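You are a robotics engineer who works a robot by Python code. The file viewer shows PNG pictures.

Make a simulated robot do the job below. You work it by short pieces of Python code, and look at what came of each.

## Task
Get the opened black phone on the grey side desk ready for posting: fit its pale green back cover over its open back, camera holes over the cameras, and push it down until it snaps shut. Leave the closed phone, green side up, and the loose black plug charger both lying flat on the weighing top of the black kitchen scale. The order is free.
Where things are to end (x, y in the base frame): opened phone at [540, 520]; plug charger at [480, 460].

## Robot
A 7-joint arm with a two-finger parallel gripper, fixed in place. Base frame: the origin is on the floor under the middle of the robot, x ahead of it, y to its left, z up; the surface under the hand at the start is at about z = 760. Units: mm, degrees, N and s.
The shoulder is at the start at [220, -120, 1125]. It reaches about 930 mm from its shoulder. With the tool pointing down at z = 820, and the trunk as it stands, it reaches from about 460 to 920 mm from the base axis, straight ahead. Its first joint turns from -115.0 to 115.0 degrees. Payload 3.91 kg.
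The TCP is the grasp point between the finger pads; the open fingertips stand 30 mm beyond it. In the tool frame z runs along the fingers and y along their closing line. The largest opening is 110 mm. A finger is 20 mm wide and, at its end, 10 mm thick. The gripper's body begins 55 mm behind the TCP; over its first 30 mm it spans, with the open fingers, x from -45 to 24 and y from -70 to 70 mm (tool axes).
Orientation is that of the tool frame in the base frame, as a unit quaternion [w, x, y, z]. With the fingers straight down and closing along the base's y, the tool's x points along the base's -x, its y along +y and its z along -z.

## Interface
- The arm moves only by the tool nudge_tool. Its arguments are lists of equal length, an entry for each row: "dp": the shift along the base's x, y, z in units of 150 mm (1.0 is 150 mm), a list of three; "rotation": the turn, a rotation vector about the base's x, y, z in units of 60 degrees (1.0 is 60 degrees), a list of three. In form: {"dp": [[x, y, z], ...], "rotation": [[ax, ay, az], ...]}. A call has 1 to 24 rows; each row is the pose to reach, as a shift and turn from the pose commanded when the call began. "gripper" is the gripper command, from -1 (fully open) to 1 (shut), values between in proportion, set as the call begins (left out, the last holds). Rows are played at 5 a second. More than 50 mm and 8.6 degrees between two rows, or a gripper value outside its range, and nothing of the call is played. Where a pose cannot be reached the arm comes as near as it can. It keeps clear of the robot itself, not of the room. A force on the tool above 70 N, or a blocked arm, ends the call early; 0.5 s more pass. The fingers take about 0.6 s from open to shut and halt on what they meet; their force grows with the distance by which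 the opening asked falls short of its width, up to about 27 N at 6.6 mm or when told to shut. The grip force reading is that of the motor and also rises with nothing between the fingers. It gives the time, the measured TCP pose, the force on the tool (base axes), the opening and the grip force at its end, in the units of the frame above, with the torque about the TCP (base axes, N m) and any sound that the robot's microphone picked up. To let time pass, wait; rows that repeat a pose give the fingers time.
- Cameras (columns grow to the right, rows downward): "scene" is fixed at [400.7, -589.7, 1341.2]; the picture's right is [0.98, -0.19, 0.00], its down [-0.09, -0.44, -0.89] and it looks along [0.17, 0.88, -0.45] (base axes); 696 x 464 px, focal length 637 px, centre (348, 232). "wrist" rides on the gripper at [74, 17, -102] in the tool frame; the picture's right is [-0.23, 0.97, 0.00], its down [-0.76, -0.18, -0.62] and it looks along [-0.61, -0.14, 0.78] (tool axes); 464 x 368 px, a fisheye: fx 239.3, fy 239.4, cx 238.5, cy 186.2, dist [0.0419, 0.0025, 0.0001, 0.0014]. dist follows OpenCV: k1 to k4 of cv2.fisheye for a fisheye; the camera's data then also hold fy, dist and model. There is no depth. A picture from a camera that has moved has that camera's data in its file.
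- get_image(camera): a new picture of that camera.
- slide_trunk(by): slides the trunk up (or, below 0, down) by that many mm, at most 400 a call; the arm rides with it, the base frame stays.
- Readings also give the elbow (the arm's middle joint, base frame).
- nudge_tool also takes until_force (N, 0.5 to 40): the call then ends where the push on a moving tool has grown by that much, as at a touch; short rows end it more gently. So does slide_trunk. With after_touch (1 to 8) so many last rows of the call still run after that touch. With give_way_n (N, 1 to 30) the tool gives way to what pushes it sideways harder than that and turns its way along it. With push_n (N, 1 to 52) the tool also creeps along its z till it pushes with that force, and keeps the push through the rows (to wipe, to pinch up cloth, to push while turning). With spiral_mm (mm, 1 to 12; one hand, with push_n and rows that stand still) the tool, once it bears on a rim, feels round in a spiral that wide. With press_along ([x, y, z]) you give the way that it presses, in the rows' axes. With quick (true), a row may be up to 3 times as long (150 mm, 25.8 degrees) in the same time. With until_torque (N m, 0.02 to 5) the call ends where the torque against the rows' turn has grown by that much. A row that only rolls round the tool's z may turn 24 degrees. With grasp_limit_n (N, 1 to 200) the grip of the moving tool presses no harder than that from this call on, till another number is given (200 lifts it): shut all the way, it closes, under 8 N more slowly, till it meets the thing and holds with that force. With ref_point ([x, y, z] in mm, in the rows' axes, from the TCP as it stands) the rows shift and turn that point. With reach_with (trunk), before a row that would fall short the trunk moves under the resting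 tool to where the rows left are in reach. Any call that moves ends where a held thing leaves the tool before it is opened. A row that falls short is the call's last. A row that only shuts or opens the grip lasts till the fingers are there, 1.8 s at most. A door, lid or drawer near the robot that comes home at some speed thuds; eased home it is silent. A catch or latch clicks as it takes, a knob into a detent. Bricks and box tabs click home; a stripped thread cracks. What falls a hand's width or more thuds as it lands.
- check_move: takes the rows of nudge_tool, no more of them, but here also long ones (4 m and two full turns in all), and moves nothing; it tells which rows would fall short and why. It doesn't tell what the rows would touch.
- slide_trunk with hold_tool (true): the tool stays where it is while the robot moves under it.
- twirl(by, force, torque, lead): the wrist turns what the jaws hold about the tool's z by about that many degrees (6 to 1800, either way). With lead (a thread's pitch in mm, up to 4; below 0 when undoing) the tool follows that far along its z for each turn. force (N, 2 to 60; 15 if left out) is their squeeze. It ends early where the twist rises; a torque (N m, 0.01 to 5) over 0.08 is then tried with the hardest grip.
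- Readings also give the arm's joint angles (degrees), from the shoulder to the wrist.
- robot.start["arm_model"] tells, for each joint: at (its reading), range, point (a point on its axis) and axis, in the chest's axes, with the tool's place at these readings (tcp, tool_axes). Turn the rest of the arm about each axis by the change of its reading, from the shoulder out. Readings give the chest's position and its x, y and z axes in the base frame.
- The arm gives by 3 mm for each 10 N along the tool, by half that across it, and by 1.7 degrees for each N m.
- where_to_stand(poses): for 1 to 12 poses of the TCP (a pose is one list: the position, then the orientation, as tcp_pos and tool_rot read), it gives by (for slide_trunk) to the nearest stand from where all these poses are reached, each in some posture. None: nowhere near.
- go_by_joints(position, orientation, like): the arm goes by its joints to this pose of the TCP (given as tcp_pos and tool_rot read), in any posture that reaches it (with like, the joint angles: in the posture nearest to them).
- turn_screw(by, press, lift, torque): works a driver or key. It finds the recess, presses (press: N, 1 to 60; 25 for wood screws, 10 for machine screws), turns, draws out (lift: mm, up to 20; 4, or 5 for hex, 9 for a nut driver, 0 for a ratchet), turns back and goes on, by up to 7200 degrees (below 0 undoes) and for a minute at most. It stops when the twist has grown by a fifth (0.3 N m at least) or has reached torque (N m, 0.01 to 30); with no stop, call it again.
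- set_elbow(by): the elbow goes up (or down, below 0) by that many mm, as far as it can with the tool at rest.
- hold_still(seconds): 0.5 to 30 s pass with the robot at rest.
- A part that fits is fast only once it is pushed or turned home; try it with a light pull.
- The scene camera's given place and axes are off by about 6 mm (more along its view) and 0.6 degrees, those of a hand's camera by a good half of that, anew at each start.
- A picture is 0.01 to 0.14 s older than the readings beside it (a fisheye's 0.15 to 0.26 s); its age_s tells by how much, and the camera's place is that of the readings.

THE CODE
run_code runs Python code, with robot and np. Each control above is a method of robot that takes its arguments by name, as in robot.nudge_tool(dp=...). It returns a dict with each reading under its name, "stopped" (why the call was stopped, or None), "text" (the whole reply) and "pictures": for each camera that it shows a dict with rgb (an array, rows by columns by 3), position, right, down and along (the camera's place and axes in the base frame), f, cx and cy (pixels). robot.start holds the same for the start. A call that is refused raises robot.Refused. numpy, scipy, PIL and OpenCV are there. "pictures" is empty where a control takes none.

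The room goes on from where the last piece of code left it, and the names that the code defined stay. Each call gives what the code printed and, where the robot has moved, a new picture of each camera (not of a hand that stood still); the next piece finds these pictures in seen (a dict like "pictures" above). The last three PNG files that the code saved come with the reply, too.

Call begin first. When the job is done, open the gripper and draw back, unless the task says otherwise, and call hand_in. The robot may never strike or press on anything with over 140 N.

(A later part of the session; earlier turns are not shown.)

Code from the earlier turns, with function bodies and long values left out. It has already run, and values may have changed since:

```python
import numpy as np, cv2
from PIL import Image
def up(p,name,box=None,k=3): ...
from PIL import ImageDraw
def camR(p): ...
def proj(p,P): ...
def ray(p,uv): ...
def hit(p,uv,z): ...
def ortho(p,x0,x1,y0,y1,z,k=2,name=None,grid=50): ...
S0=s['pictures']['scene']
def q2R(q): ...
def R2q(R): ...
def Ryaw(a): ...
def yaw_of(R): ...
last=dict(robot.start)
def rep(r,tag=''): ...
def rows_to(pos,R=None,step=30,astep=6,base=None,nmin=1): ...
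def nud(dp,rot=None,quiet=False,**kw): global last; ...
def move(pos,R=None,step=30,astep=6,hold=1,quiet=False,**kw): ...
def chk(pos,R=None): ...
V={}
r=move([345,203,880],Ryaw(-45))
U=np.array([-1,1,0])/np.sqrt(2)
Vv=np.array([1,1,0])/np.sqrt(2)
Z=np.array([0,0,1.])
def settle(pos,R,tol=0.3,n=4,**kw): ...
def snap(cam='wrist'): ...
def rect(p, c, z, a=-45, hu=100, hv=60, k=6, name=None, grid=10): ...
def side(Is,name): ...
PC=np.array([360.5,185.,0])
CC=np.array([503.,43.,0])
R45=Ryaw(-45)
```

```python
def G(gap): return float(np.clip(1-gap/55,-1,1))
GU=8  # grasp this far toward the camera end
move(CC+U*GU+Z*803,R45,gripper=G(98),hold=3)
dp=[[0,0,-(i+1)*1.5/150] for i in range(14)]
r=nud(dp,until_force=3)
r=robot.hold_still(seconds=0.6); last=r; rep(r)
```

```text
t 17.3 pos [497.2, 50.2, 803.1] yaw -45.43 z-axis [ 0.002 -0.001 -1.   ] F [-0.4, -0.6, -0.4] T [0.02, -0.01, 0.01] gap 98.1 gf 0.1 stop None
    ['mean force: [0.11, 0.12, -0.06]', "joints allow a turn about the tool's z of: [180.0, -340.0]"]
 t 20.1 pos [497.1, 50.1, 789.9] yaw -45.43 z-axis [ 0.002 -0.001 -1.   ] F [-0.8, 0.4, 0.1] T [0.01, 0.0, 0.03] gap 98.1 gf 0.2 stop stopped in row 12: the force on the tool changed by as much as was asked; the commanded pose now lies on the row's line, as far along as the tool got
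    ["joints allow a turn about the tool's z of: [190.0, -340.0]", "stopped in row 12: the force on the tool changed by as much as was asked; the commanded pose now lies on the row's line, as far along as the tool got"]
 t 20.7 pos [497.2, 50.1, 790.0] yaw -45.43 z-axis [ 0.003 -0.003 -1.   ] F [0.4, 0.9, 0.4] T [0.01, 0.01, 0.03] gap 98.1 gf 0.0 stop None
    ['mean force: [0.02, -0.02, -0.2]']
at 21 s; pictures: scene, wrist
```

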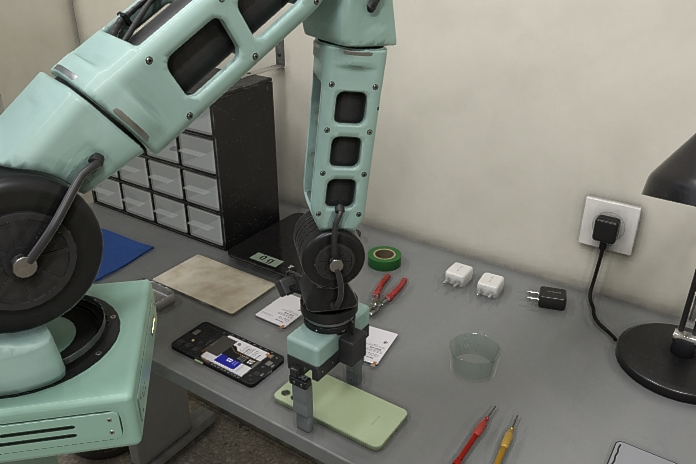

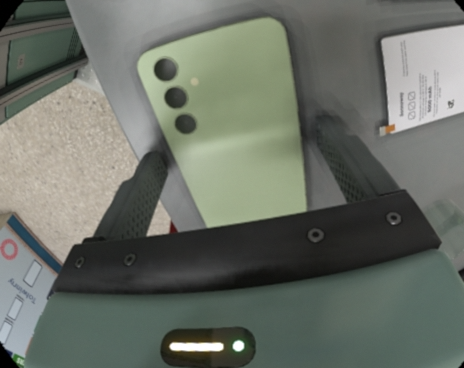

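```python
def st(d,rv=(0,0,0),n=1,hold=2,**kw):
    d=np.array(d,float); rv=np.array(rv,float)
    dp=[d*(i+1)/n/150 for i in range(n)]+[d/150]*hold
    ro=[rv*(i+1)/n/60 for i in range(n)]+[rv/60]*hold
    return nud(dp,ro,**kw)
def rep(r,tag=''):
    R=q2R(r['tool_rot']); z=R.as_matrix()[:,2]
    extra=[l for l in r['text'].split('\n') if l.split(':')[0] not in('time','tcp_pos','tool_rot','contact_force','wrist_torque','finger_gap','grasp_force','joint angles','elbow','trunk travel left (down, up)','chest position','chest axes',"joints allow a turn about the tool's z of")]
    print(tag,'t',r['time'],r['tcp_pos'],'yaw %.2f'%yaw_of(R),'z',np.round(z,3),'F',r['contact_force'],'T',r['wrist_torque'],'gap',r['finger_gap'],'gf',r['grasp_force'],extra)
st([0,0,4])
for i in range(3): st([0,-0.5,0])
for i in range(2): st([0,0.5,0])
st([0,0,0]); st([0,0,0])
st([0,0,0],[0,0,0.3])
st([0,0,0],[0,0,-0.3])
print(last['tool_rot'])
```

```text
t 21.4 [498.1, 50.1, 792.4] yaw -45.43 z [ 0.003 -0.003 -1.   ] F [-0.8, -0.2, 0.1] T [0.02, 0.02, -0.03] gap 98.1 gf 0.1 ['mean force: [0.57, -0.06, 0.79]']
 t 22.1 [498.1, 50.1, 792.4] yaw -45.43 z [ 0.003 -0.003 -1.   ] F [0.5, -1.1, -0.3] T [0.02, -0.03, 0.02] gap 98.1 gf 0.0 ['mean force: [-0.49, 0.34, 0.03]']
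 t 22.8 [496.5, 47.7, 793.6] yaw -45.43 z [ 0.002 -0.001 -1.   ] F [-0.2, 0.2, -0.6] T [0.01, -0.01, 0.01] gap 98.1 gf 0.2 ['mean force: [0.33, 0.09, 0.43]']
 t 23.5 [496.6, 47.6, 793.6] yaw -45.43 z [ 0.003 -0.003 -1.   ] F [0.2, 0.8, 0.5] T [0.01, -0.02, -0.01] gap 98.1 gf 0.1 ['mean force: [0.29, -0.4, 0.12]']
 t 24.2 [496.6, 47.6, 793.6] yaw -45.43 z [ 0.003 -0.003 -1.   ] F [-0.6, -0.2, -0.5] T [-0.01, 0.0, 0.0] gap 98.1 gf 0.1 ['mean force: [0.14, -0.08, -0.11]']
 t 24.9 [496.6, 47.7, 793.6] yaw -45.43 z [ 0.003 -0.003 -1.   ] F [0.0, -0.3, 0.1] T [0.03, 0.02, -0.01] gap 98.1 gf 0.0 ['mean force: [-0.41, -0.57, -0.09]']
 t 25.6 [496.6, 47.7, 793.6] yaw -45.43 z [ 0.003 -0.003 -1.   ] F [0.0, -0.3, -0.3] T [-0.01, 0.02, 0.01] gap 98.1 gf 0.1 ['mean force: [0.1, -0.07, 0.38]']
 t 26.3 [496.6, 47.7, 793.6] yaw -45.43 z [ 0.003 -0.003 -1.   ] F [0.4, 0.4, 0.3] T [-0.01, -0.01, 0.01] gap 98.1 gf 0.0 ['mean force: [-0.07, 0.12, -0.02]']
 t 27.0 [496.3, 47.7, 793.9] yaw -44.92 z [ 0.  0. -1.] F [-0.4, 0.1, 0.6] T [0.0, 0.0, 0.0] gap 98.1 gf 0.1 ['mean force: [0.32, -0.12, -0.17]']
 t 27.7 [496.4, 47.7, 793.9] yaw -44.92 z [ 0.  0. -1.] F [-0.2, 0.5, 0.0] T [-0.01, 0.01, -0.01] gap 98.1 gf 0.1 ['mean force: [0.18, -0.28, -0.2]']
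[0.0, 0.382, 0.924, 0.0]
at 28 s; pictures: scene, wrist
```

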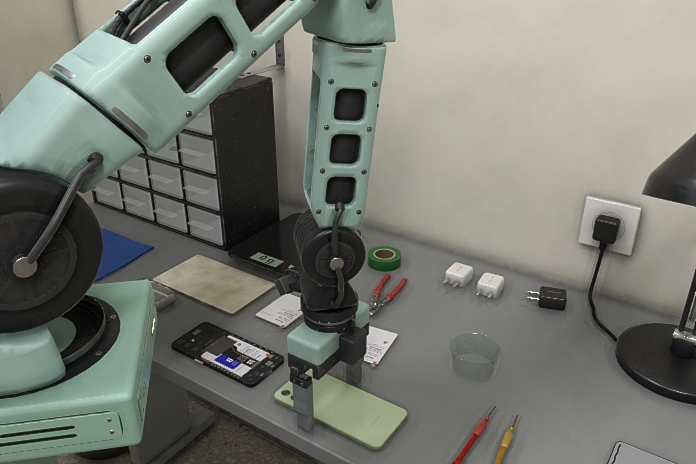

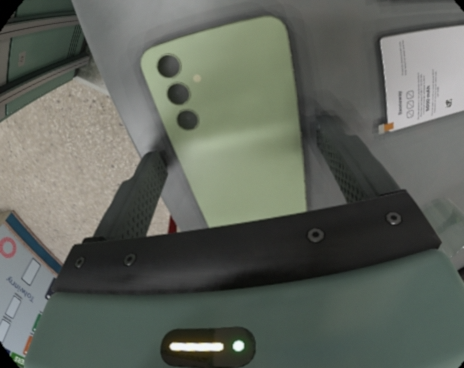

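```python
def shift_px(a,b,box=(135,10,310,140)):
    A=cv2.cvtColor(np.ascontiguousarray(a),cv2.COLOR_RGB2GRAY).astype(np.float32); B=cv2.cvtColor(np.ascontiguousarray(b),cv2.COLOR_RGB2GRAY).astype(np.float32)
    x0,y0,x1,y1=box; T=A[y0:y1,x0:x1]
    w=np.array([[1,0,x0],[0,1,y0]],np.float32)
    cc,w=cv2.findTransformECC(T,B,w,cv2.MOTION_TRANSLATION,(3,100,1e-5),None,3)
    return w[:,2]-[x0,y0]
def wimg(): return robot.get_image(camera='wrist')['pictures']['wrist']
ref=snap()
for d in [Vv*0.5]*5+[-Vv*0.5]*5+[U*0.5]*4+[-U*0.5]*4:
    r=st(d,quiet=True); p=wimg(); dp=np.array(r['tcp_pos'])-CC
    print('cmd',round(d@U,2),round(d@Vv,2),'read u,v,z',np.round([dp@U,dp@Vv,dp[2]],2),'img mm',np.round(shift_px(ref['rgb'],p['rgb'])*0.53,2), r['joint angles'])
```

```text
cmd 0.0 0.5 read u,v,z [9.550e+00 6.400e-01 7.938e+02] img mm [-1.06  0.24] [-28.3, 50.3, 3.5, 134.9, 29.1, -6.0, 46.6]
cmd 0.0 0.5 read u,v,z [9.83e+00 4.90e-01 7.94e+02] img mm [-0.81  0.39] [-28.3, 50.3, 3.6, 135.0, 29.1, -6.0, 46.7]
cmd 0.0 0.5 read u,v,z [9.76e+00 4.20e-01 7.94e+02] img mm [-0.8   0.38] [-28.3, 50.3, 3.6, 135.0, 29.1, -6.0, 46.7]
cmd 0.0 0.5 read u,v,z [  8.13   2.05 793.8 ] img mm [-1.86  0.64] [-28.5, 50.2, 3.4, 134.8, 29.2, -5.7, 46.7]
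cmd 0.0 0.5 read u,v,z [  8.13   2.05 793.8 ] img mm [-1.86  0.65] [-28.5, 50.3, 3.4, 134.8, 29.2, -5.7, 46.7]
cmd -0.0 -0.5 read u,v,z [  7.85   2.19 793.4 ] img mm [-2.33  0.75] [-28.4, 50.3, 3.4, 134.7, 29.4, -5.6, 46.9]
cmd -0.0 -0.5 read u,v,z [  7.78   2.26 793.4 ] img mm [-2.46  0.67] [-28.4, 50.3, 3.4, 134.7, 29.4, -5.6, 46.9]
cmd -0.0 -0.5 read u,v,z [8.49e+00 7.10e-01 7.94e+02] img mm [-1.67  0.09] [-28.2, 50.4, 3.6, 134.8, 29.3, -5.9, 46.8]
cmd -0.0 -0.5 read u,v,z [  8.49   0.85 794.  ] img mm [-1.59  0.31] [-28.2, 50.4, 3.6, 134.8, 29.3, -5.9, 46.8]
cmd -0.0 -0.5 read u,v,z [  8.49   0.85 794.  ] img mm [-1.59  0.33] [-28.2, 50.4, 3.6, 134.8, 29.3, -5.9, 46.8]
cmd 0.5 0.0 read u,v,z [8.700e+00 6.400e-01 7.944e+02] img mm [-1.34  0.46] [-28.2, 50.3, 3.6, 134.9, 29.3, -5.9, 46.8]
cmd 0.5 0.0 read u,v,z [9.330e+00 7.100e-01 7.925e+02] img mm [-0.4   1.19] [-28.3, 50.3, 3.7, 135.1, 29.4, -6.0, 46.9]
cmd 0.5 0.0 read u,v,z [9.330e+00 7.100e-01 7.925e+02] img mm [-0.39  1.15] [-28.3, 50.3, 3.7, 135.1, 29.4, -6.0, 46.9]
cmd 0.5 0.0 read u,v,z [ 8.980e+00 -2.100e-01  7.935e+02] img mm [-0.27  1.45] [-28.3, 50.4, 3.7, 135.1, 29.4, -6.1, 46.9]
cmd -0.5 -0.0 read u,v,z [ 8.910e+00 -1.400e-01  7.935e+02] img mm [-0.28  1.43] [-28.3, 50.4, 3.7, 135.1, 29.4, -6.1, 46.9]
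cmd -0.5 -0.0 read u,v,z [9.260e+00 4.900e-01 7.942e+02] img mm [-0.8   0.95] [-28.3, 50.3, 3.7, 135.0, 29.4, -6.0, 46.9]
cmd -0.5 -0.0 read u,v,z [9.260e+00 4.900e-01 7.941e+02] img mm [-0.78  0.94] [-28.3, 50.3, 3.7, 135.0, 29.4, -6.0, 46.9]
cmd -0.5 -0.0 read u,v,z [  8.2  -0.  793.9] img mm [-0.65 -0.25] [-28.1, 50.3, 3.6, 135.0, 29.2, -6.0, 46.8]
at 41 s; pictures: scene, wrist
```

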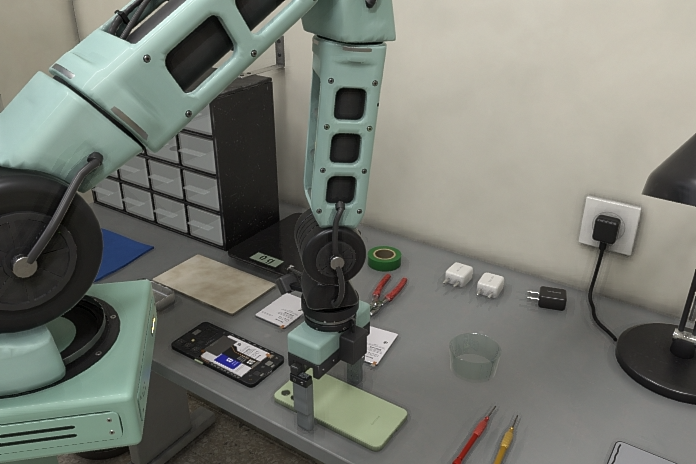

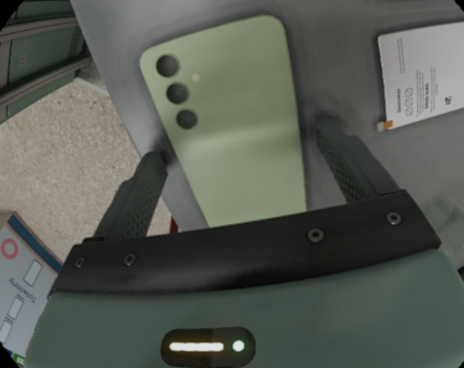

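```python
np.set_printoptions(suppress=True,precision=3)
for d in [Vv*0.5]*3+[-Vv*1.5]+[U*1.0]*2+[-U*1.0]*2+[Z*3,Z*3,-Z*3,-Z*3]:
    r=st(d,quiet=True,until_force=10,hold=1); dp=np.array(r['tcp_pos'])-CC
    print('cmd',round(d@U,2),round(d@Vv,2),d[2],'read u,v,z',np.round([dp@U,dp@Vv,dp[2]],2),r['tool_rot'],r['stopped'])
```

```text
cmd 0.0 0.5 0.0 read u,v,z [  8.2  -0.  793.9] [0.0, 0.386, 0.922, -0.001] None
cmd 0.0 0.5 0.0 read u,v,z [  7.85   1.63 794.5 ] [0.0, 0.386, 0.922, -0.001] None
cmd 0.0 0.5 0.0 read u,v,z [  7.78   1.7  794.5 ] [0.0, 0.386, 0.922, -0.001] None
cmd 0.0 -1.5 -0.0 read u,v,z [  7.71   0.78 793.9 ] [0.0, 0.386, 0.922, -0.001] None
cmd 1.0 0.0 0.0 read u,v,z [  9.26   0.92 793.7 ] [0.0, 0.386, 0.922, -0.001] None
cmd 1.0 0.0 0.0 read u,v,z [  9.26   0.92 793.7 ] [0.0, 0.386, 0.922, -0.001] None
cmd -1.0 -0.0 -0.0 read u,v,z [  9.26   0.92 793.7 ] [0.0, 0.386, 0.922, -0.001] None
cmd -1.0 -0.0 -0.0 read u,v,z [  8.13   0.35 793.1 ] [0.0, 0.386, 0.922, -0.001] None
cmd 0.0 0.0 3.0 read u,v,z [  9.55   0.49 796.3 ] [0.0, 0.386, 0.922, -0.001] None
cmd 0.0 0.0 3.0 read u,v,z [  9.05  -0.14 798.8 ] [0.0, 0.386, 0.922, -0.001] None
cmd 0.0 0.0 -3.0 read u,v,z [  8.84  -0.92 796.2 ] [0.0, 0.386, 0.922, -0.001] None
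cmd 0.0 0.0 -3.0 read u,v,z [  9.19   1.13 793.3 ] [0.0, 0.386, 0.922, -0.001] None
at 49 s; pictures: scene, wrist
```

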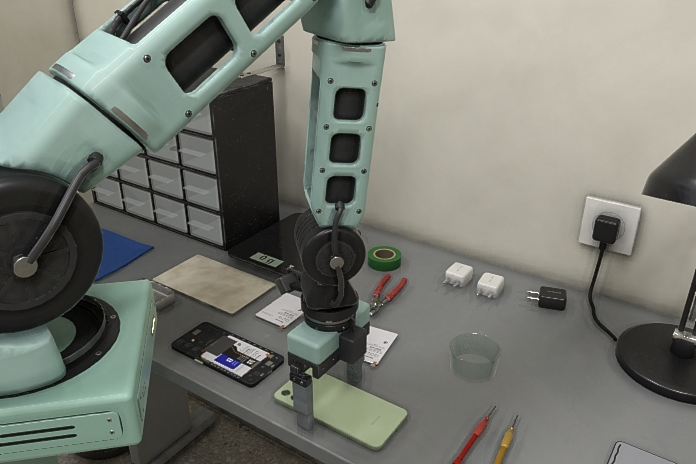

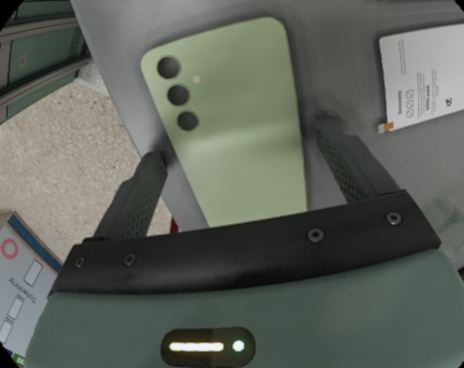

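```python
refs={'c':[],'p':[]}
refs['c'].append((snap(),dict(last)))
st(Z*3,quiet=True); refs['c'].append((snap(),dict(last)))
st(Z*25,quiet=True); refs['c'].append((snap(),dict(last)))
move(CC+U*GU+Z*835,R45,quiet=True)
move(PC+U*GU+Z*835,R45,quiet=True)
move(PC+U*GU+Z*821,R45); refs['p'].append((snap(),dict(last)))
move(PC+U*GU+Z*797,R45,until_force=4); refs['p'].append((snap(),dict(last)))
move(PC+U*GU+Z*794,R45,until_force=4); refs['p'].append((snap(),dict(last)))
side([rect(refs['p'][2][0],PC,768)[1],rect(refs['c'][0][0],CC,768)[1]],'a.png')
```

```text
t 55.5 [355.0, 189.3, 821.0] yaw -45.03 z [-0.003 -0.001 -1.   ] F [-0.1, -0.4, -1.0] T [0.01, -0.01, -0.02] gap 98.1 gf 0.1 []
 t 57.5 [355.2, 191.9, 797.9] yaw -44.67 z [ 0.003  0.001 -1.   ] F [1.4, -1.2, 0.0] T [-0.02, -0.01, 0.02] gap 98.1 gf 0.0 []
 t 58.6 [354.9, 190.2, 793.5] yaw -45.13 z [ 0.005  0.002 -1.   ] F [0.6, 1.1, -0.2] T [0.02, 0.01, -0.01] gap 98.1 gf 0.1 []
at 59 s; pictures: scene, wrist, a.png
```

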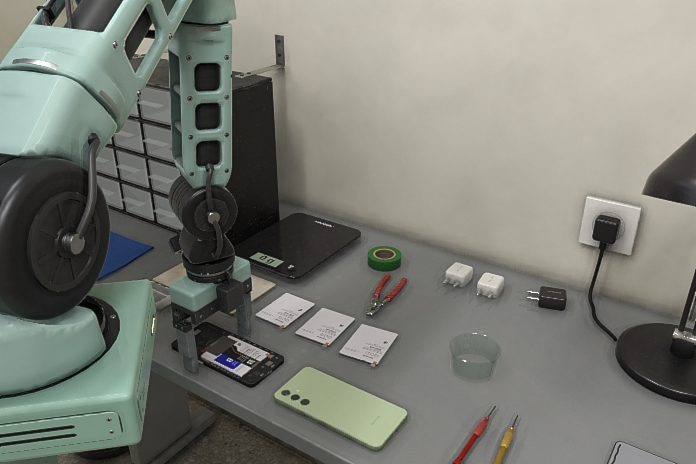

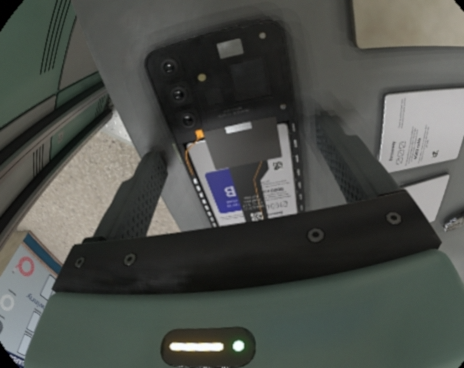

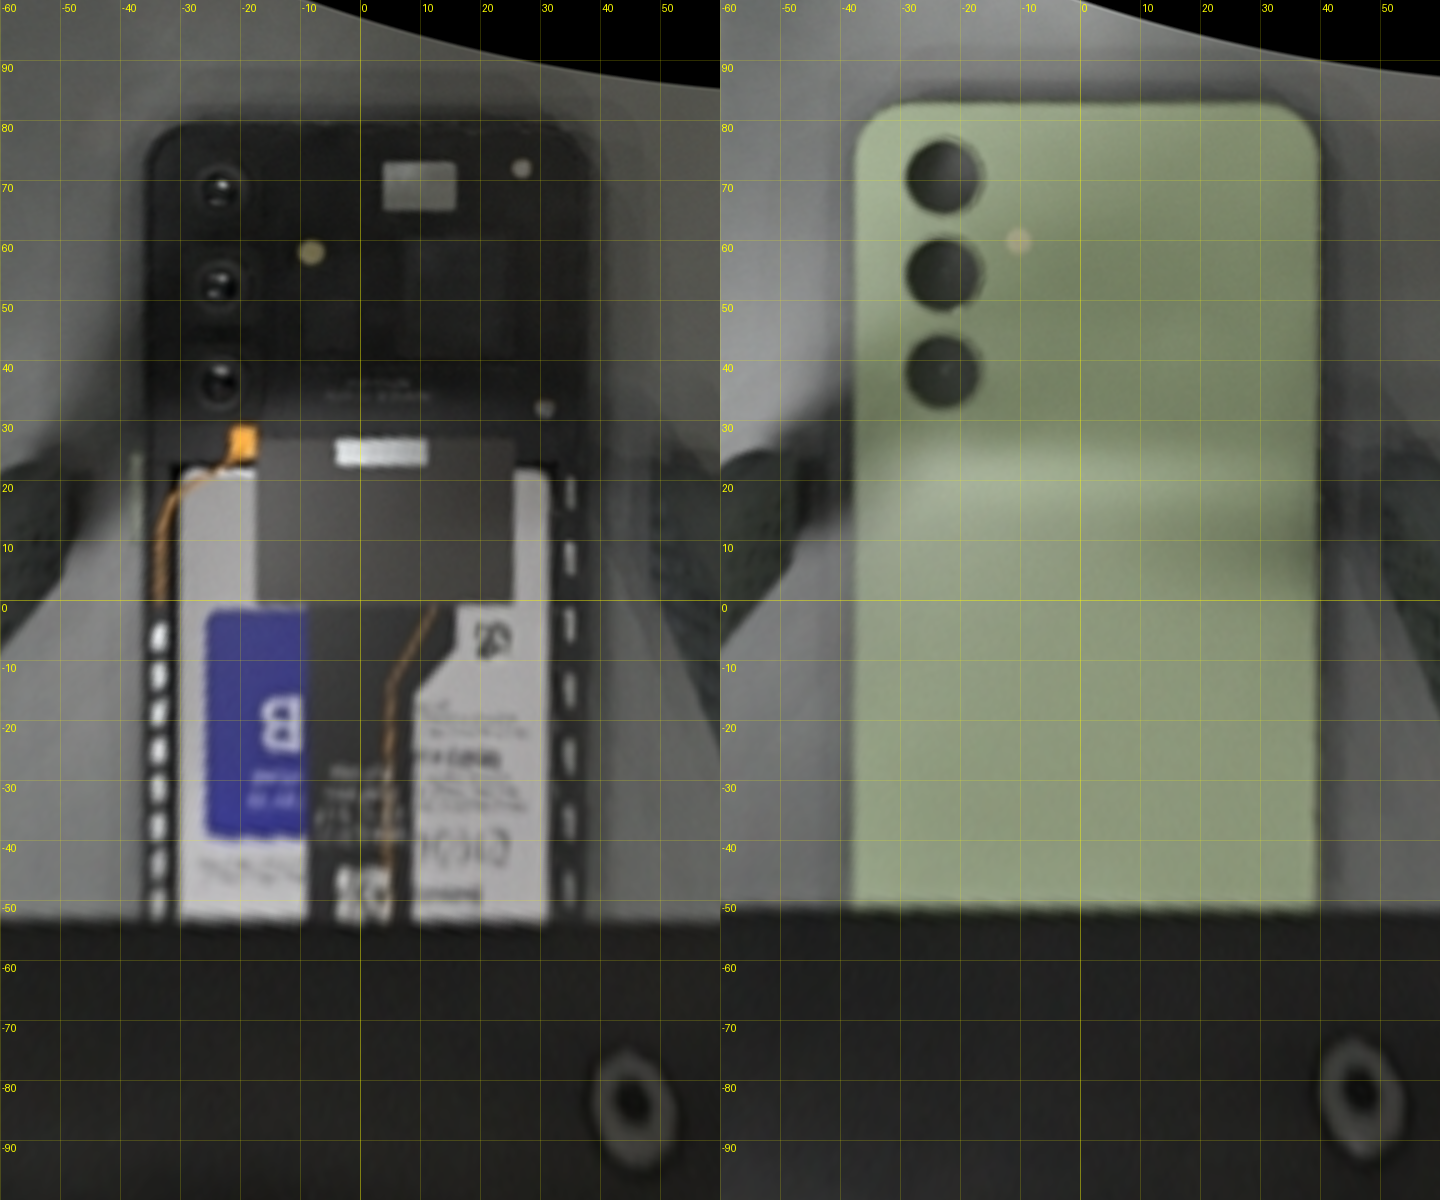

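```python
from scipy.ndimage import gaussian_filter, gaussian_filter1d
def edge(prof,coords,lo,hi,sign):
    g=np.gradient(gaussian_filter1d(prof,1.5))*sign
    m=(coords>=lo)&(coords<=hi); idx=np.where(m)[0]; i=idx[np.argmax(g[idx])]
    a,b,c=g[i-1],g[i],g[i+1]; off=0.5*(a-c)/(a-2*b+c+1e-12)
    return coords[i]+np.clip(off,-1,1)*(coords[1]-coords[0])
def measure(p,C,z,kind,a=-45,ulo=-45):
    k=6; im,_=rect(p,C,z,a,grid=0); im=im.astype(float)
    us=100-np.arange(im.shape[0])/k; vs=-60+np.arange(im.shape[1])/k
    g=im.mean(2)
    if kind=='p': g=np.log(g+10); sg=-1
    else: sg=1
    L=[];Rr=[]
    for u in np.arange(ulo,70,5):
        if 0<u<32: continue
        pr=g[(us>u-2.5)&(us<=u+2.5)].mean(0)
        L.append((u,edge(pr,vs,-42,-35.0 if kind=='p' else -33,sg))); Rr.append((u,edge(pr,vs,36.3 if kind=='p' else 33,39.5 if kind=='p' else 43,-sg)))
    L=np.array(L);Rr=np.array(Rr)
    fl=np.polyfit(L[:,0],L[:,1],1); fr=np.polyfit(Rr[:,0],Rr[:,1],1)
    pr=g[:,(vs>-25)&(vs<20)].mean(1); top=edge(pr,us,77 if kind=='p' else 78,82.5 if kind=='p' else 88,sg)
    out=dict(L=fl[1],R=fr[1],aL=np.degrees(fl[0]),aR=np.degrees(fr[0]),top=top)
    # circles
    gy,gx=np.gradient(gaussian_filter(im.mean(2),1.5)); cs=[]
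    th=np.linspace(0,2*np.pi,60,endpoint=False); from scipy.ndimage import map_coordinates
    gs=gaussian_filter(im.mean(2),1.2)
    for u0 in (69.5,53.5,37.5):
        best=None
        for du in np.arange(-3.5,3.5,0.15):
            for dv in np.arange(-3,3,0.15):
                def ring(r): return map_coordinates(gs,[(100-(u0+du+r*np.sin(th)))*k,(-23.3+dv+r*np.cos(th)+60)*k],order=1)
                if kind=='c': sc=(ring(7)-ring(5.5)).mean()
                else: sc=np.minimum(ring(4.0)-ring(2.9),12).mean()
                if best is None or sc>best[0]: best=(sc,u0+du,-23.3+dv)
        cs.append(best[1:])
    cs=np.array(cs); out['cu']=cs[:,0].mean(); out['cv']=cs[:,1].mean(); out['pitch']=(cs[0,0]-cs[2,0])/2
    return {k_:round(float(v),2) for k_,v in out.items()}
for p in [V['c1'],V['c2']]+[x[0] for x in refs['c']]: print('c',round(p['position'][2]),measure(p,CC,768,'c'))
for p in [V['p1'],V['p2']]+[x[0] for x in refs['p']]: print('p',round(p['position'][2]),measure(p,PC,768,'p'))
```

```text
c 999 {'L': -38.2, 'R': 38.42, 'aL': 0.3, 'aR': 0.26, 'top': 82.79, 'cu': 54.55, 'cv': -23.2, 'pitch': 16.07}
c 926 {'L': -38.41, 'R': 38.17, 'aL': 0.21, 'aR': 0.23, 'top': 82.18, 'cu': 53.9, 'cv': -23.45, 'pitch': 16.0}
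c 895 {'L': -37.66, 'R': 39.42, 'aL': 0.2, 'aR': 0.4, 'top': 82.81, 'cu': 54.3, 'cv': -22.9, 'pitch': 16.23}
c 898 {'L': -37.54, 'R': 39.59, 'aL': 0.12, 'aR': 0.33, 'top': 82.07, 'cu': 53.5, 'cv': -22.9, 'pitch': 16.23}
c 923 {'L': -37.41, 'R': 39.84, 'aL': 0.27, 'aR': 0.32, 'top': 82.03, 'cu': 53.55, 'cv': -22.4, 'pitch': 16.15}
p 980 {'L': -36.85, 'R': 37.44, 'aL': 0.69, 'aR': 0.2, 'top': 81.12, 'cu': 53.95, 'cv': -20.45, 'pitch': 15.55}
p 929 {'L': -36.39, 'R': 37.83, 'aL': 0.46, 'aR': 0.29, 'top': 80.67, 'cu': 54.05, 'cv': -23.55, 'pitch': 14.5}
p 922 {'L': -36.49, 'R': 37.34, 'aL': 0.3, 'aR': 0.23, 'top': 79.76, 'cu': 52.25, 'cv': -22.8, 'pitch': 16.3}
p 898 {'L': -35.01, 'R': 38.87, 'aL': 0.21, 'aR': 0.15, 'top': 79.85, 'cu': 52.9, 'cv': -22.35, 'pitch': 15.62}
p 895 {'L': -36.2, 'R': 37.88, 'aL': 0.29, 'aR': 0.19, 'top': 79.45, 'cu': 52.35, 'cv': -23.45, 'pitch': 15.7}
at 59 s; pictures: none, as the robot has not moved
```

```python
RP=Ryaw(-45.25)
for i,zz in enumerate([801,799,802,800,798]):
    move(PC+U*GU+Vv*0.8+Z*zz,RP if i==0 else None,quiet=True); refs['p'].append((snap(),dict(last)))
    p=refs['p'][-1][0]; print(last['tcp_pos'],last['tool_rot'],measure(p,PC,768,'p'))
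move(PC+U*GU+Z*835,RP,quiet=True)
move(CC+U*GU+Z*835,RP,quiet=True)
move(CC+U*GU+Vv*0.6+Z*800,RP)
print(measure(snap(),CC,768,'c'))
```

```text
[355.0, 191.4, 802.2] [0.002, 0.384, 0.924, 0.002] {'L': -35.06, 'R': 39.28, 'aL': -0.1, 'aR': 0.21, 'top': 80.49, 'cu': 53.35, 'cv': -21.6, 'pitch': 15.62}
[357.0, 190.5, 797.9] [-0.003, 0.384, 0.923, 0.0] {'L': -35.88, 'R': 37.67, 'aL': 0.29, 'aR': 0.07, 'top': 80.1, 'cu': 53.1, 'cv': -23.4, 'pitch': 15.77}
[355.4, 190.3, 802.6] [-0.003, 0.384, 0.923, 0.0] {'L': -36.11, 'R': 37.75, 'aL': 0.33, 'aR': 0.2, 'top': 80.27, 'cu': 53.25, 'cv': -23.35, 'pitch': 15.55}
[354.2, 193.3, 799.9] [-0.002, 0.384, 0.923, 0.001] {'L': -35.63, 'R': 38.67, 'aL': 0.41, 'aR': 0.18, 'top': 80.0, 'cu': 52.9, 'cv': -22.8, 'pitch': 15.78}
[355.9, 191.4, 796.9] [-0.002, 0.384, 0.923, 0.001] {'L': -35.04, 'R': 38.64, 'aL': 0.25, 'aR': 0.13, 'top': 79.49, 'cu': 52.4, 'cv': -22.35, 'pitch': 15.7}
 t 68.7 [497.7, 52.3, 800.3] yaw -45.18 z [ 0.004  0.    -1.   ] F [0.8, -0.6, -0.3] T [-0.01, 0.0, -0.03] gap 98.1 gf 0.1 []
{'L': -38.99, 'R': 38.2, 'aL': 0.31, 'aR': 0.43, 'top': 82.44, 'cu': 53.95, 'cv': -24.05, 'pitch': 16.23}
at 69 s; pictures: scene, wrist
```

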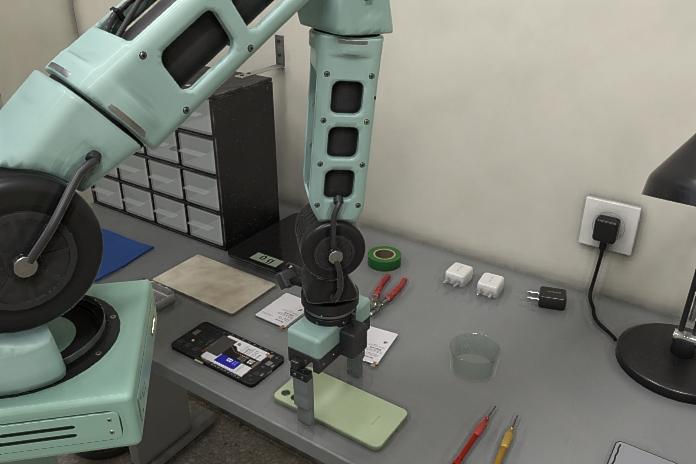

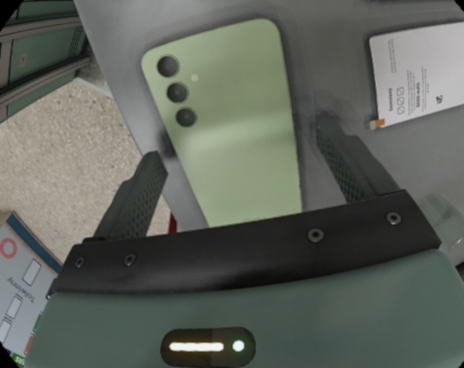

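```python
def uvz(r,C):
    d=np.array(r['tcp_pos'])-C; return np.round([d@U,d@Vv,d[2]],2)
print(uvz(last,CC))
st(-Vv*1.2-Z*6,n=4,until_force=4); print(uvz(last,CC))
r=nud([[0,0,-(i+1)*0.7/150] for i in range(10)],until_force=3); print(uvz(last,CC))
st(Z*1.3); print(uvz(last,CC))
```

```text
[ 10.32   2.83 800.3 ]
 t 70.6 [496.5, 50.9, 796.2] yaw -45.18 z [ 0.004  0.    -1.   ] F [-0.2, -0.7, 0.7] T [0.0, -0.02, 0.03] gap 98.1 gf 0.0 ['mean force: [-0.42, 0.11, 0.18]']
[ 10.18   0.99 796.2 ]
 t 73.3 [497.0, 49.9, 790.6] yaw -45.18 z [ 0.004  0.    -1.   ] F [-0.5, 0.3, 0.0] T [-0.03, -0.03, -0.01] gap 98.1 gf 0.1 ["stopped in row 10: the force on the tool changed by as much as was asked; the commanded pose now lies on the row's line, as far along as the tool got"]
[  9.12   0.64 790.6 ]
 t 74.0 [496.7, 50.0, 790.6] yaw -45.18 z [ 0.004  0.    -1.   ] F [0.3, -0.1, -0.3] T [0.0, -0.02, -0.01] gap 98.1 gf 0.1 ['mean force: [-0.41, -0.12, 0.14]']
[  9.4    0.49 790.6 ]
at 74 s; pictures: scene, wrist
```

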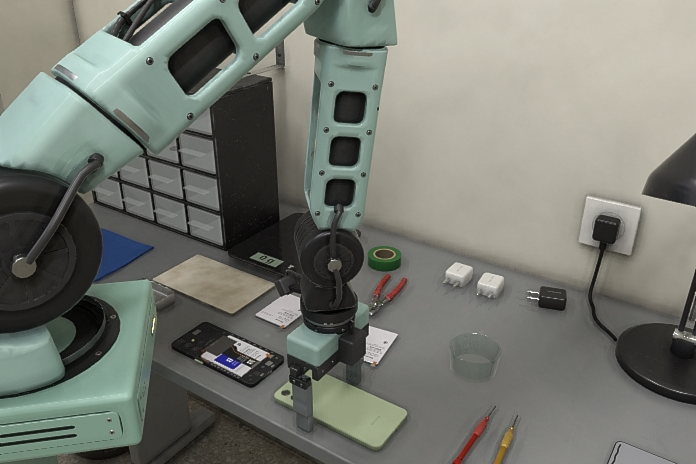

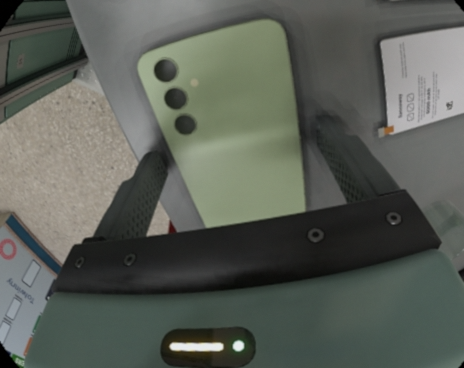

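```python
st(Z*0.8); 
pre=snap(); print(measure(pre,CC,768,'c'))
r=nud([[0,0,0]]*6,gripper=G(84))
r=nud([[0,0,0]]*9,gripper=1,grasp_limit_n=12)
post=snap(); print(measure(post,CC,768,'c'),uvz(last,CC)); grasp_r=dict(last)
```

```text
t 74.7 [496.2, 50.7, 792.2] yaw -45.18 z [ 0.004  0.    -1.   ] F [-0.3, 0.6, -0.6] T [-0.01, 0.0, -0.01] gap 98.1 gf 0.0 ['mean force: [-0.42, -0.13, -0.3]']
{'L': -36.69, 'R': 40.23, 'aL': 0.24, 'aR': 0.4, 'top': 81.8, 'cu': 53.3, 'cv': -21.95, 'pitch': 16.15}
 t 76.8 [496.7, 50.1, 792.9] yaw -45.18 z [ 0.004  0.    -1.   ] F [0.4, 0.2, 0.5] T [0.01, -0.01, 0.01] gap 84.1 gf 0.1 ['mean force: [0.03, -0.04, 0.05]']
 t 79.4 [496.8, 50.6, 792.8] yaw -45.18 z [ 0.001  0.002 -1.   ] F [-1.1, 0.6, 0.3] T [-0.04, 0.01, -0.02] gap 77.1 gf 10.3 ['mean force: [0.0, 0.19, 0.02]']
{'L': -37.94, 'R': 39.68, 'aL': 0.48, 'aR': 0.41, 'top': 82.64, 'cu': 54.0, 'cv': -22.9, 'pitch': 16.23} [  9.76   0.99 792.8 ]
at 80 s; pictures: scene, wrist
```

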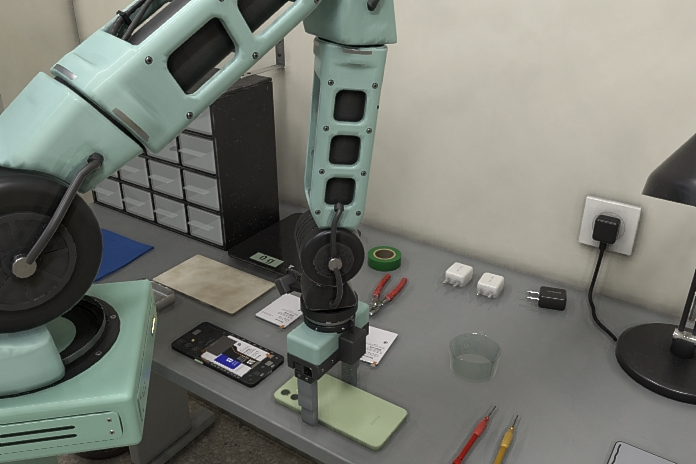

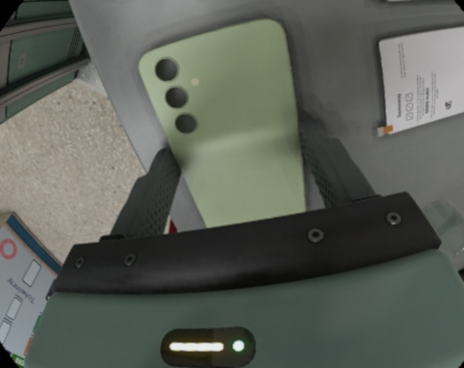

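```python
st(Z*25,n=6)
held=snap()
def measure_held(p):
    # measure the cover as if the camera stood where it did at the grasp
    q=dict(post); q['rgb']=p['rgb']; return measure(q,CC,768,'c')
print(measure_held(post)); print(measure_held(held))
up(snap('scene'),'a.png',(160,290,440,464),5)
```

```text
t 82.5 [497.5, 50.3, 817.4] yaw -45.28 z [-0.005  0.004 -1.   ] F [-0.7, -0.1, 0.3] T [0.02, 0.01, 0.01] gap 58.0 gf 0.1 ['mean force: [-0.2, -0.2, -0.16]', 'stopped in row 8: the held thing left the tool; the commanded pose is now the measured one']
{'L': -37.94, 'R': 39.68, 'aL': 0.48, 'aR': 0.41, 'top': 82.64, 'cu': 54.0, 'cv': -22.9, 'pitch': 16.23}
{'L': -37.07, 'R': 37.49, 'aL': 1.31, 'aR': -0.58, 'top': 83.56, 'cu': 52.9, 'cv': -26.3, 'pitch': 13.82}
at 86 s; pictures: scene, wrist, a.png
```

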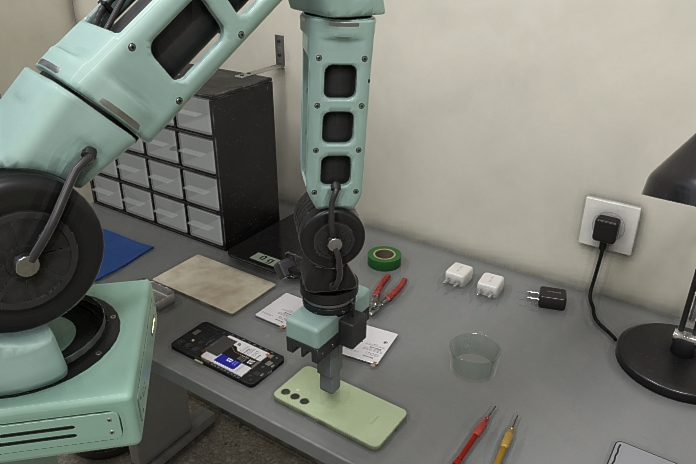

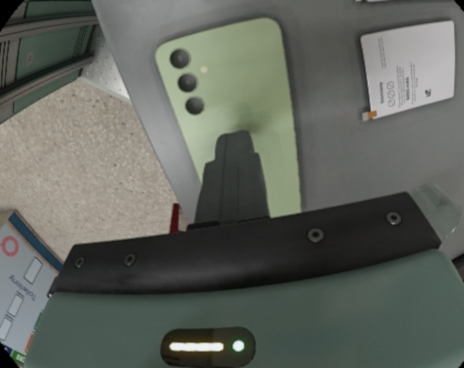

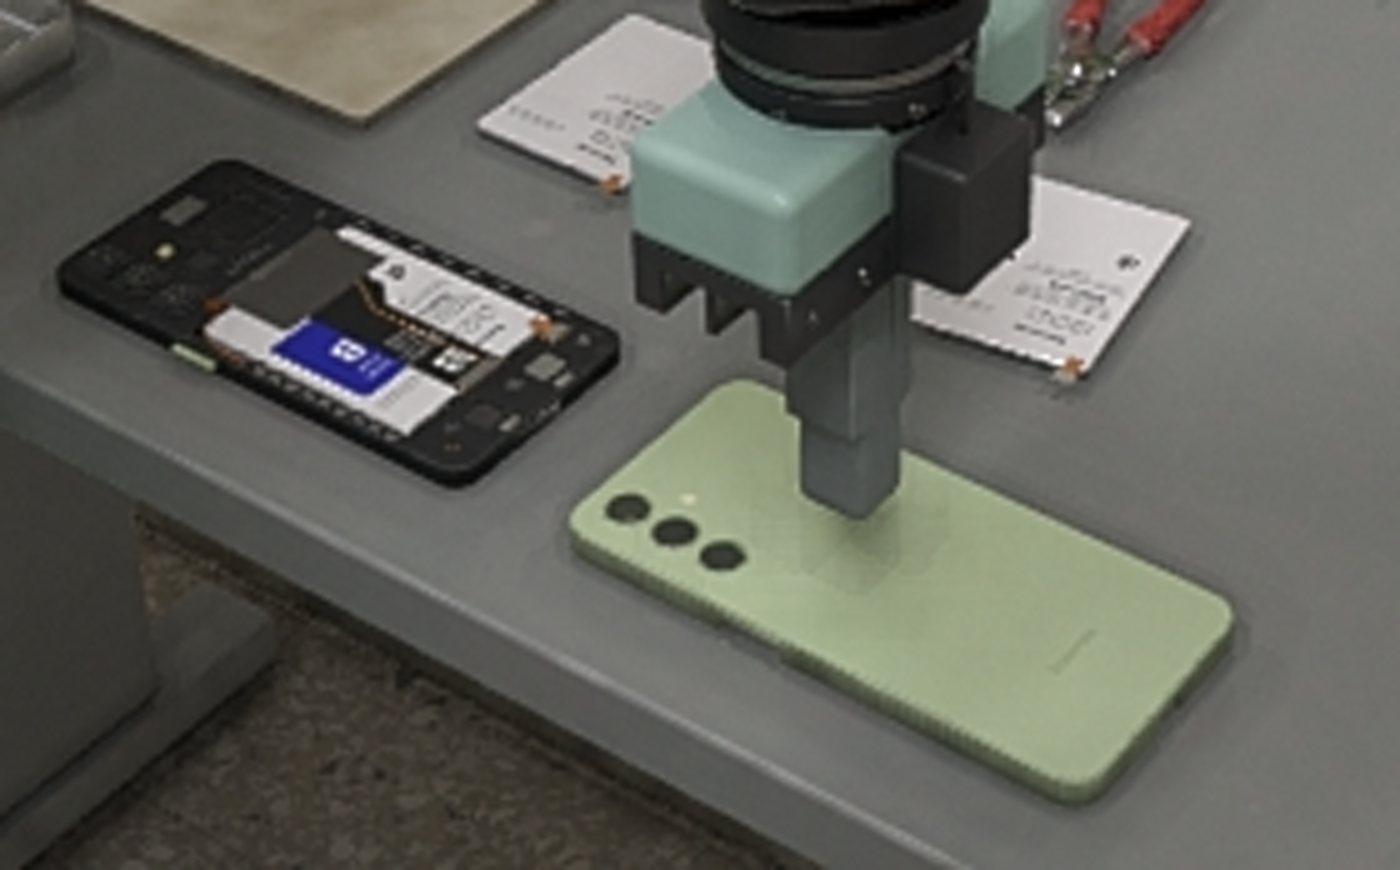

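```python
nud([[0,0,0]]*7,gripper=G(98),grasp_limit_n=200)
p=snap(); print(measure(p,CC,768,'c'),uvz(last,CC))
rect(p,CC,768,name='a.png')
up(S0,'b.png',(265,385,410,460),9)
```

```text
t 87.7 [497.0, 50.1, 817.5] yaw -45.18 z [-0.006  0.002 -1.   ] F [-0.3, 0.1, -0.6] T [-0.03, 0.02, 0.01] gap 98.2 gf 0.0 ['mean force: [-0.16, 0.08, -0.14]']
{'L': -37.29, 'R': 40.39, 'aL': 0.84, 'aR': 0.98, 'top': 82.94, 'cu': 54.5, 'cv': -21.65, 'pitch': 16.3} [  9.26   0.78 817.5 ]
at 88 s; pictures: scene, wrist, a.png, b.png
```

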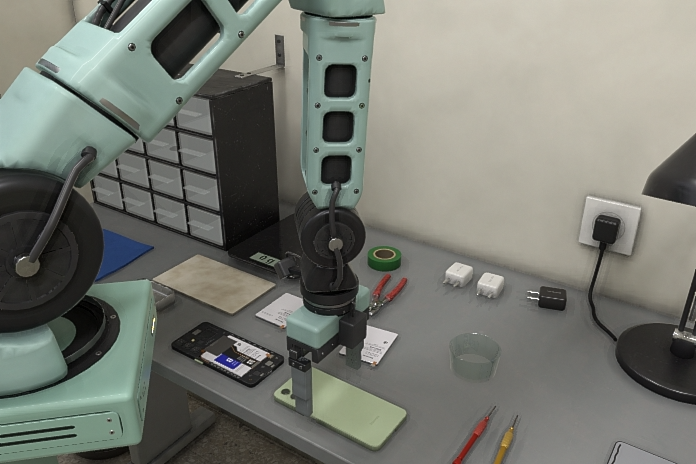

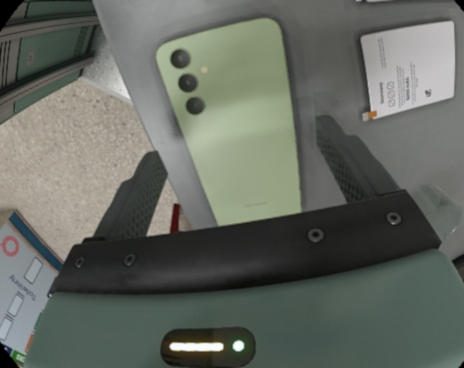

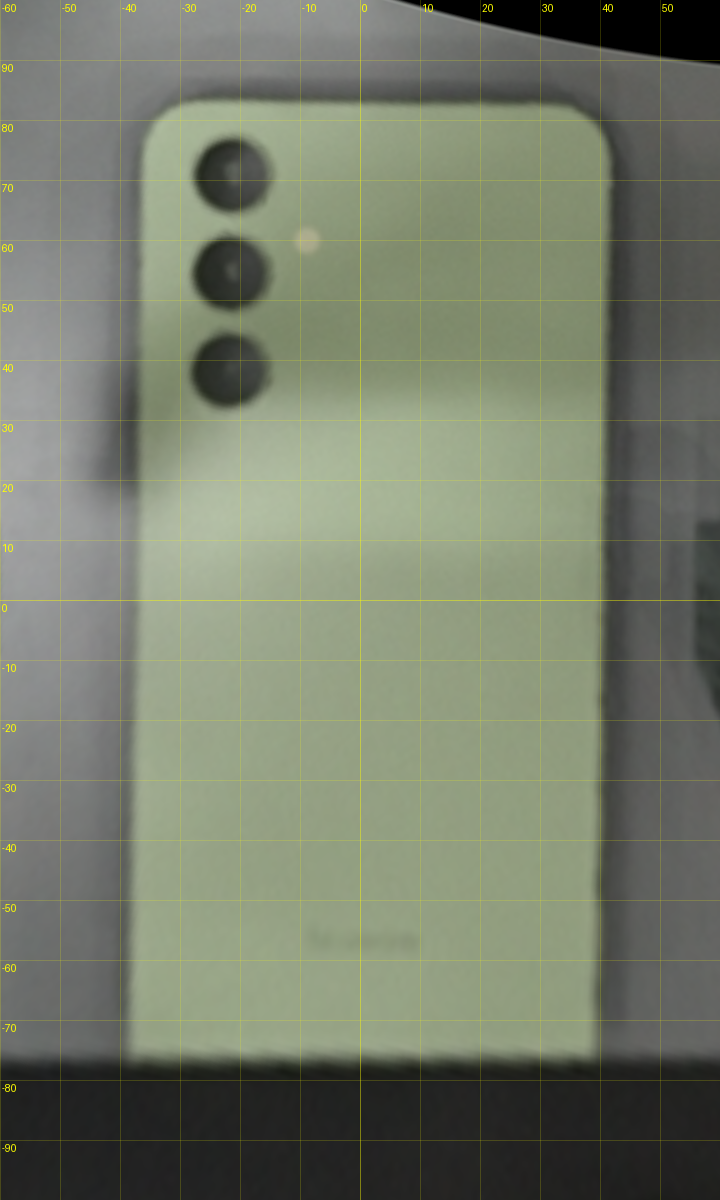

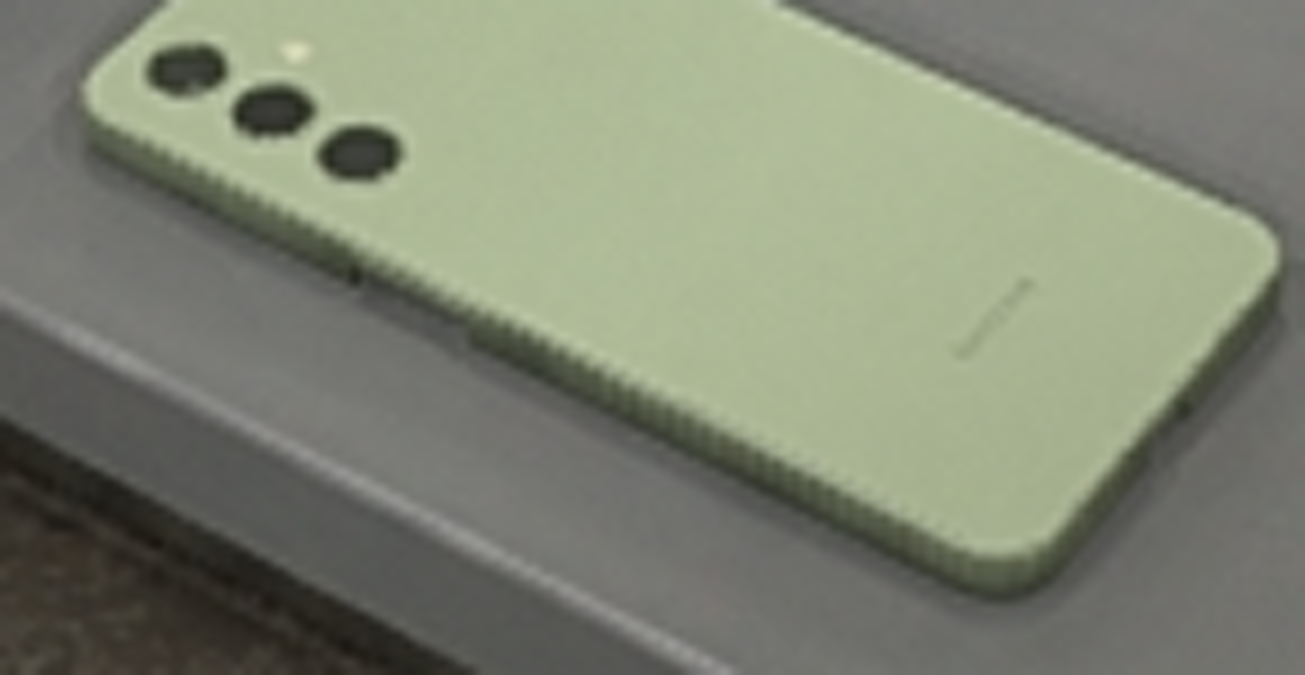

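```python
move(CC+U*(-2)+Vv*1.2+Z*797,Ryaw(-45.7),step=8); print(uvz(last,CC))
r=nud([[0,0,-(i+1)*0.7/150] for i in range(16)],until_force=2.5); print(uvz(last,CC))
r=nud([[0,0,0]]*6,gripper=G(83))
r=nud([[0,0,0]]*7,gripper=G(72))
post=snap(); print(measure(post,CC,768,'c',ulo=-35),uvz(last,CC)); grasp_r=dict(last)
up(post,'a.png',(100,0,380,240),5)
```

```text
t 89.2 [505.5, 41.4, 797.5] yaw -45.80 z [ 0.  0. -1.] F [0.0, 0.8, -0.2] T [0.03, 0.0, -0.01] gap 98.2 gf 0.1 []
[ -2.9    0.64 797.5 ]
 t 92.2 [505.0, 42.6, 790.4] yaw -45.80 z [ 0.  0. -1.] F [0.0, -0.1, 1.3] T [0.03, 0.01, -0.03] gap 98.2 gf 0.0 ["stopped in row 12: the force on the tool changed by as much as was asked; the commanded pose now lies on the row's line, as far along as the tool got"]
[ -1.7    1.13 790.4 ]
 t 94.0 [505.0, 42.6, 790.7] yaw -45.80 z [ 0.  0. -1.] F [0.1, 0.8, -0.2] T [-0.03, 0.02, 0.01] gap 82.9 gf 0.0 ['mean force: [-0.17, 0.04, 0.11]']
 t 96.0 [505.0, 42.5, 790.5] yaw -45.80 z [ 0.003 -0.003 -1.   ] F [0.5, 0.0, 0.3] T [-0.02, -0.05, 0.02] gap 77.4 gf 19.1 ['mean force: [0.15, -0.21, 0.84]']
{'L': -38.2, 'R': 39.24, 'aL': 1.02, 'aR': 0.92, 'top': 83.22, 'cu': 55.15, 'cv': -22.65, 'pitch': 16.22} [ -1.77   1.06 790.5 ]
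at 96 s; pictures: scene, wrist, a.png
```

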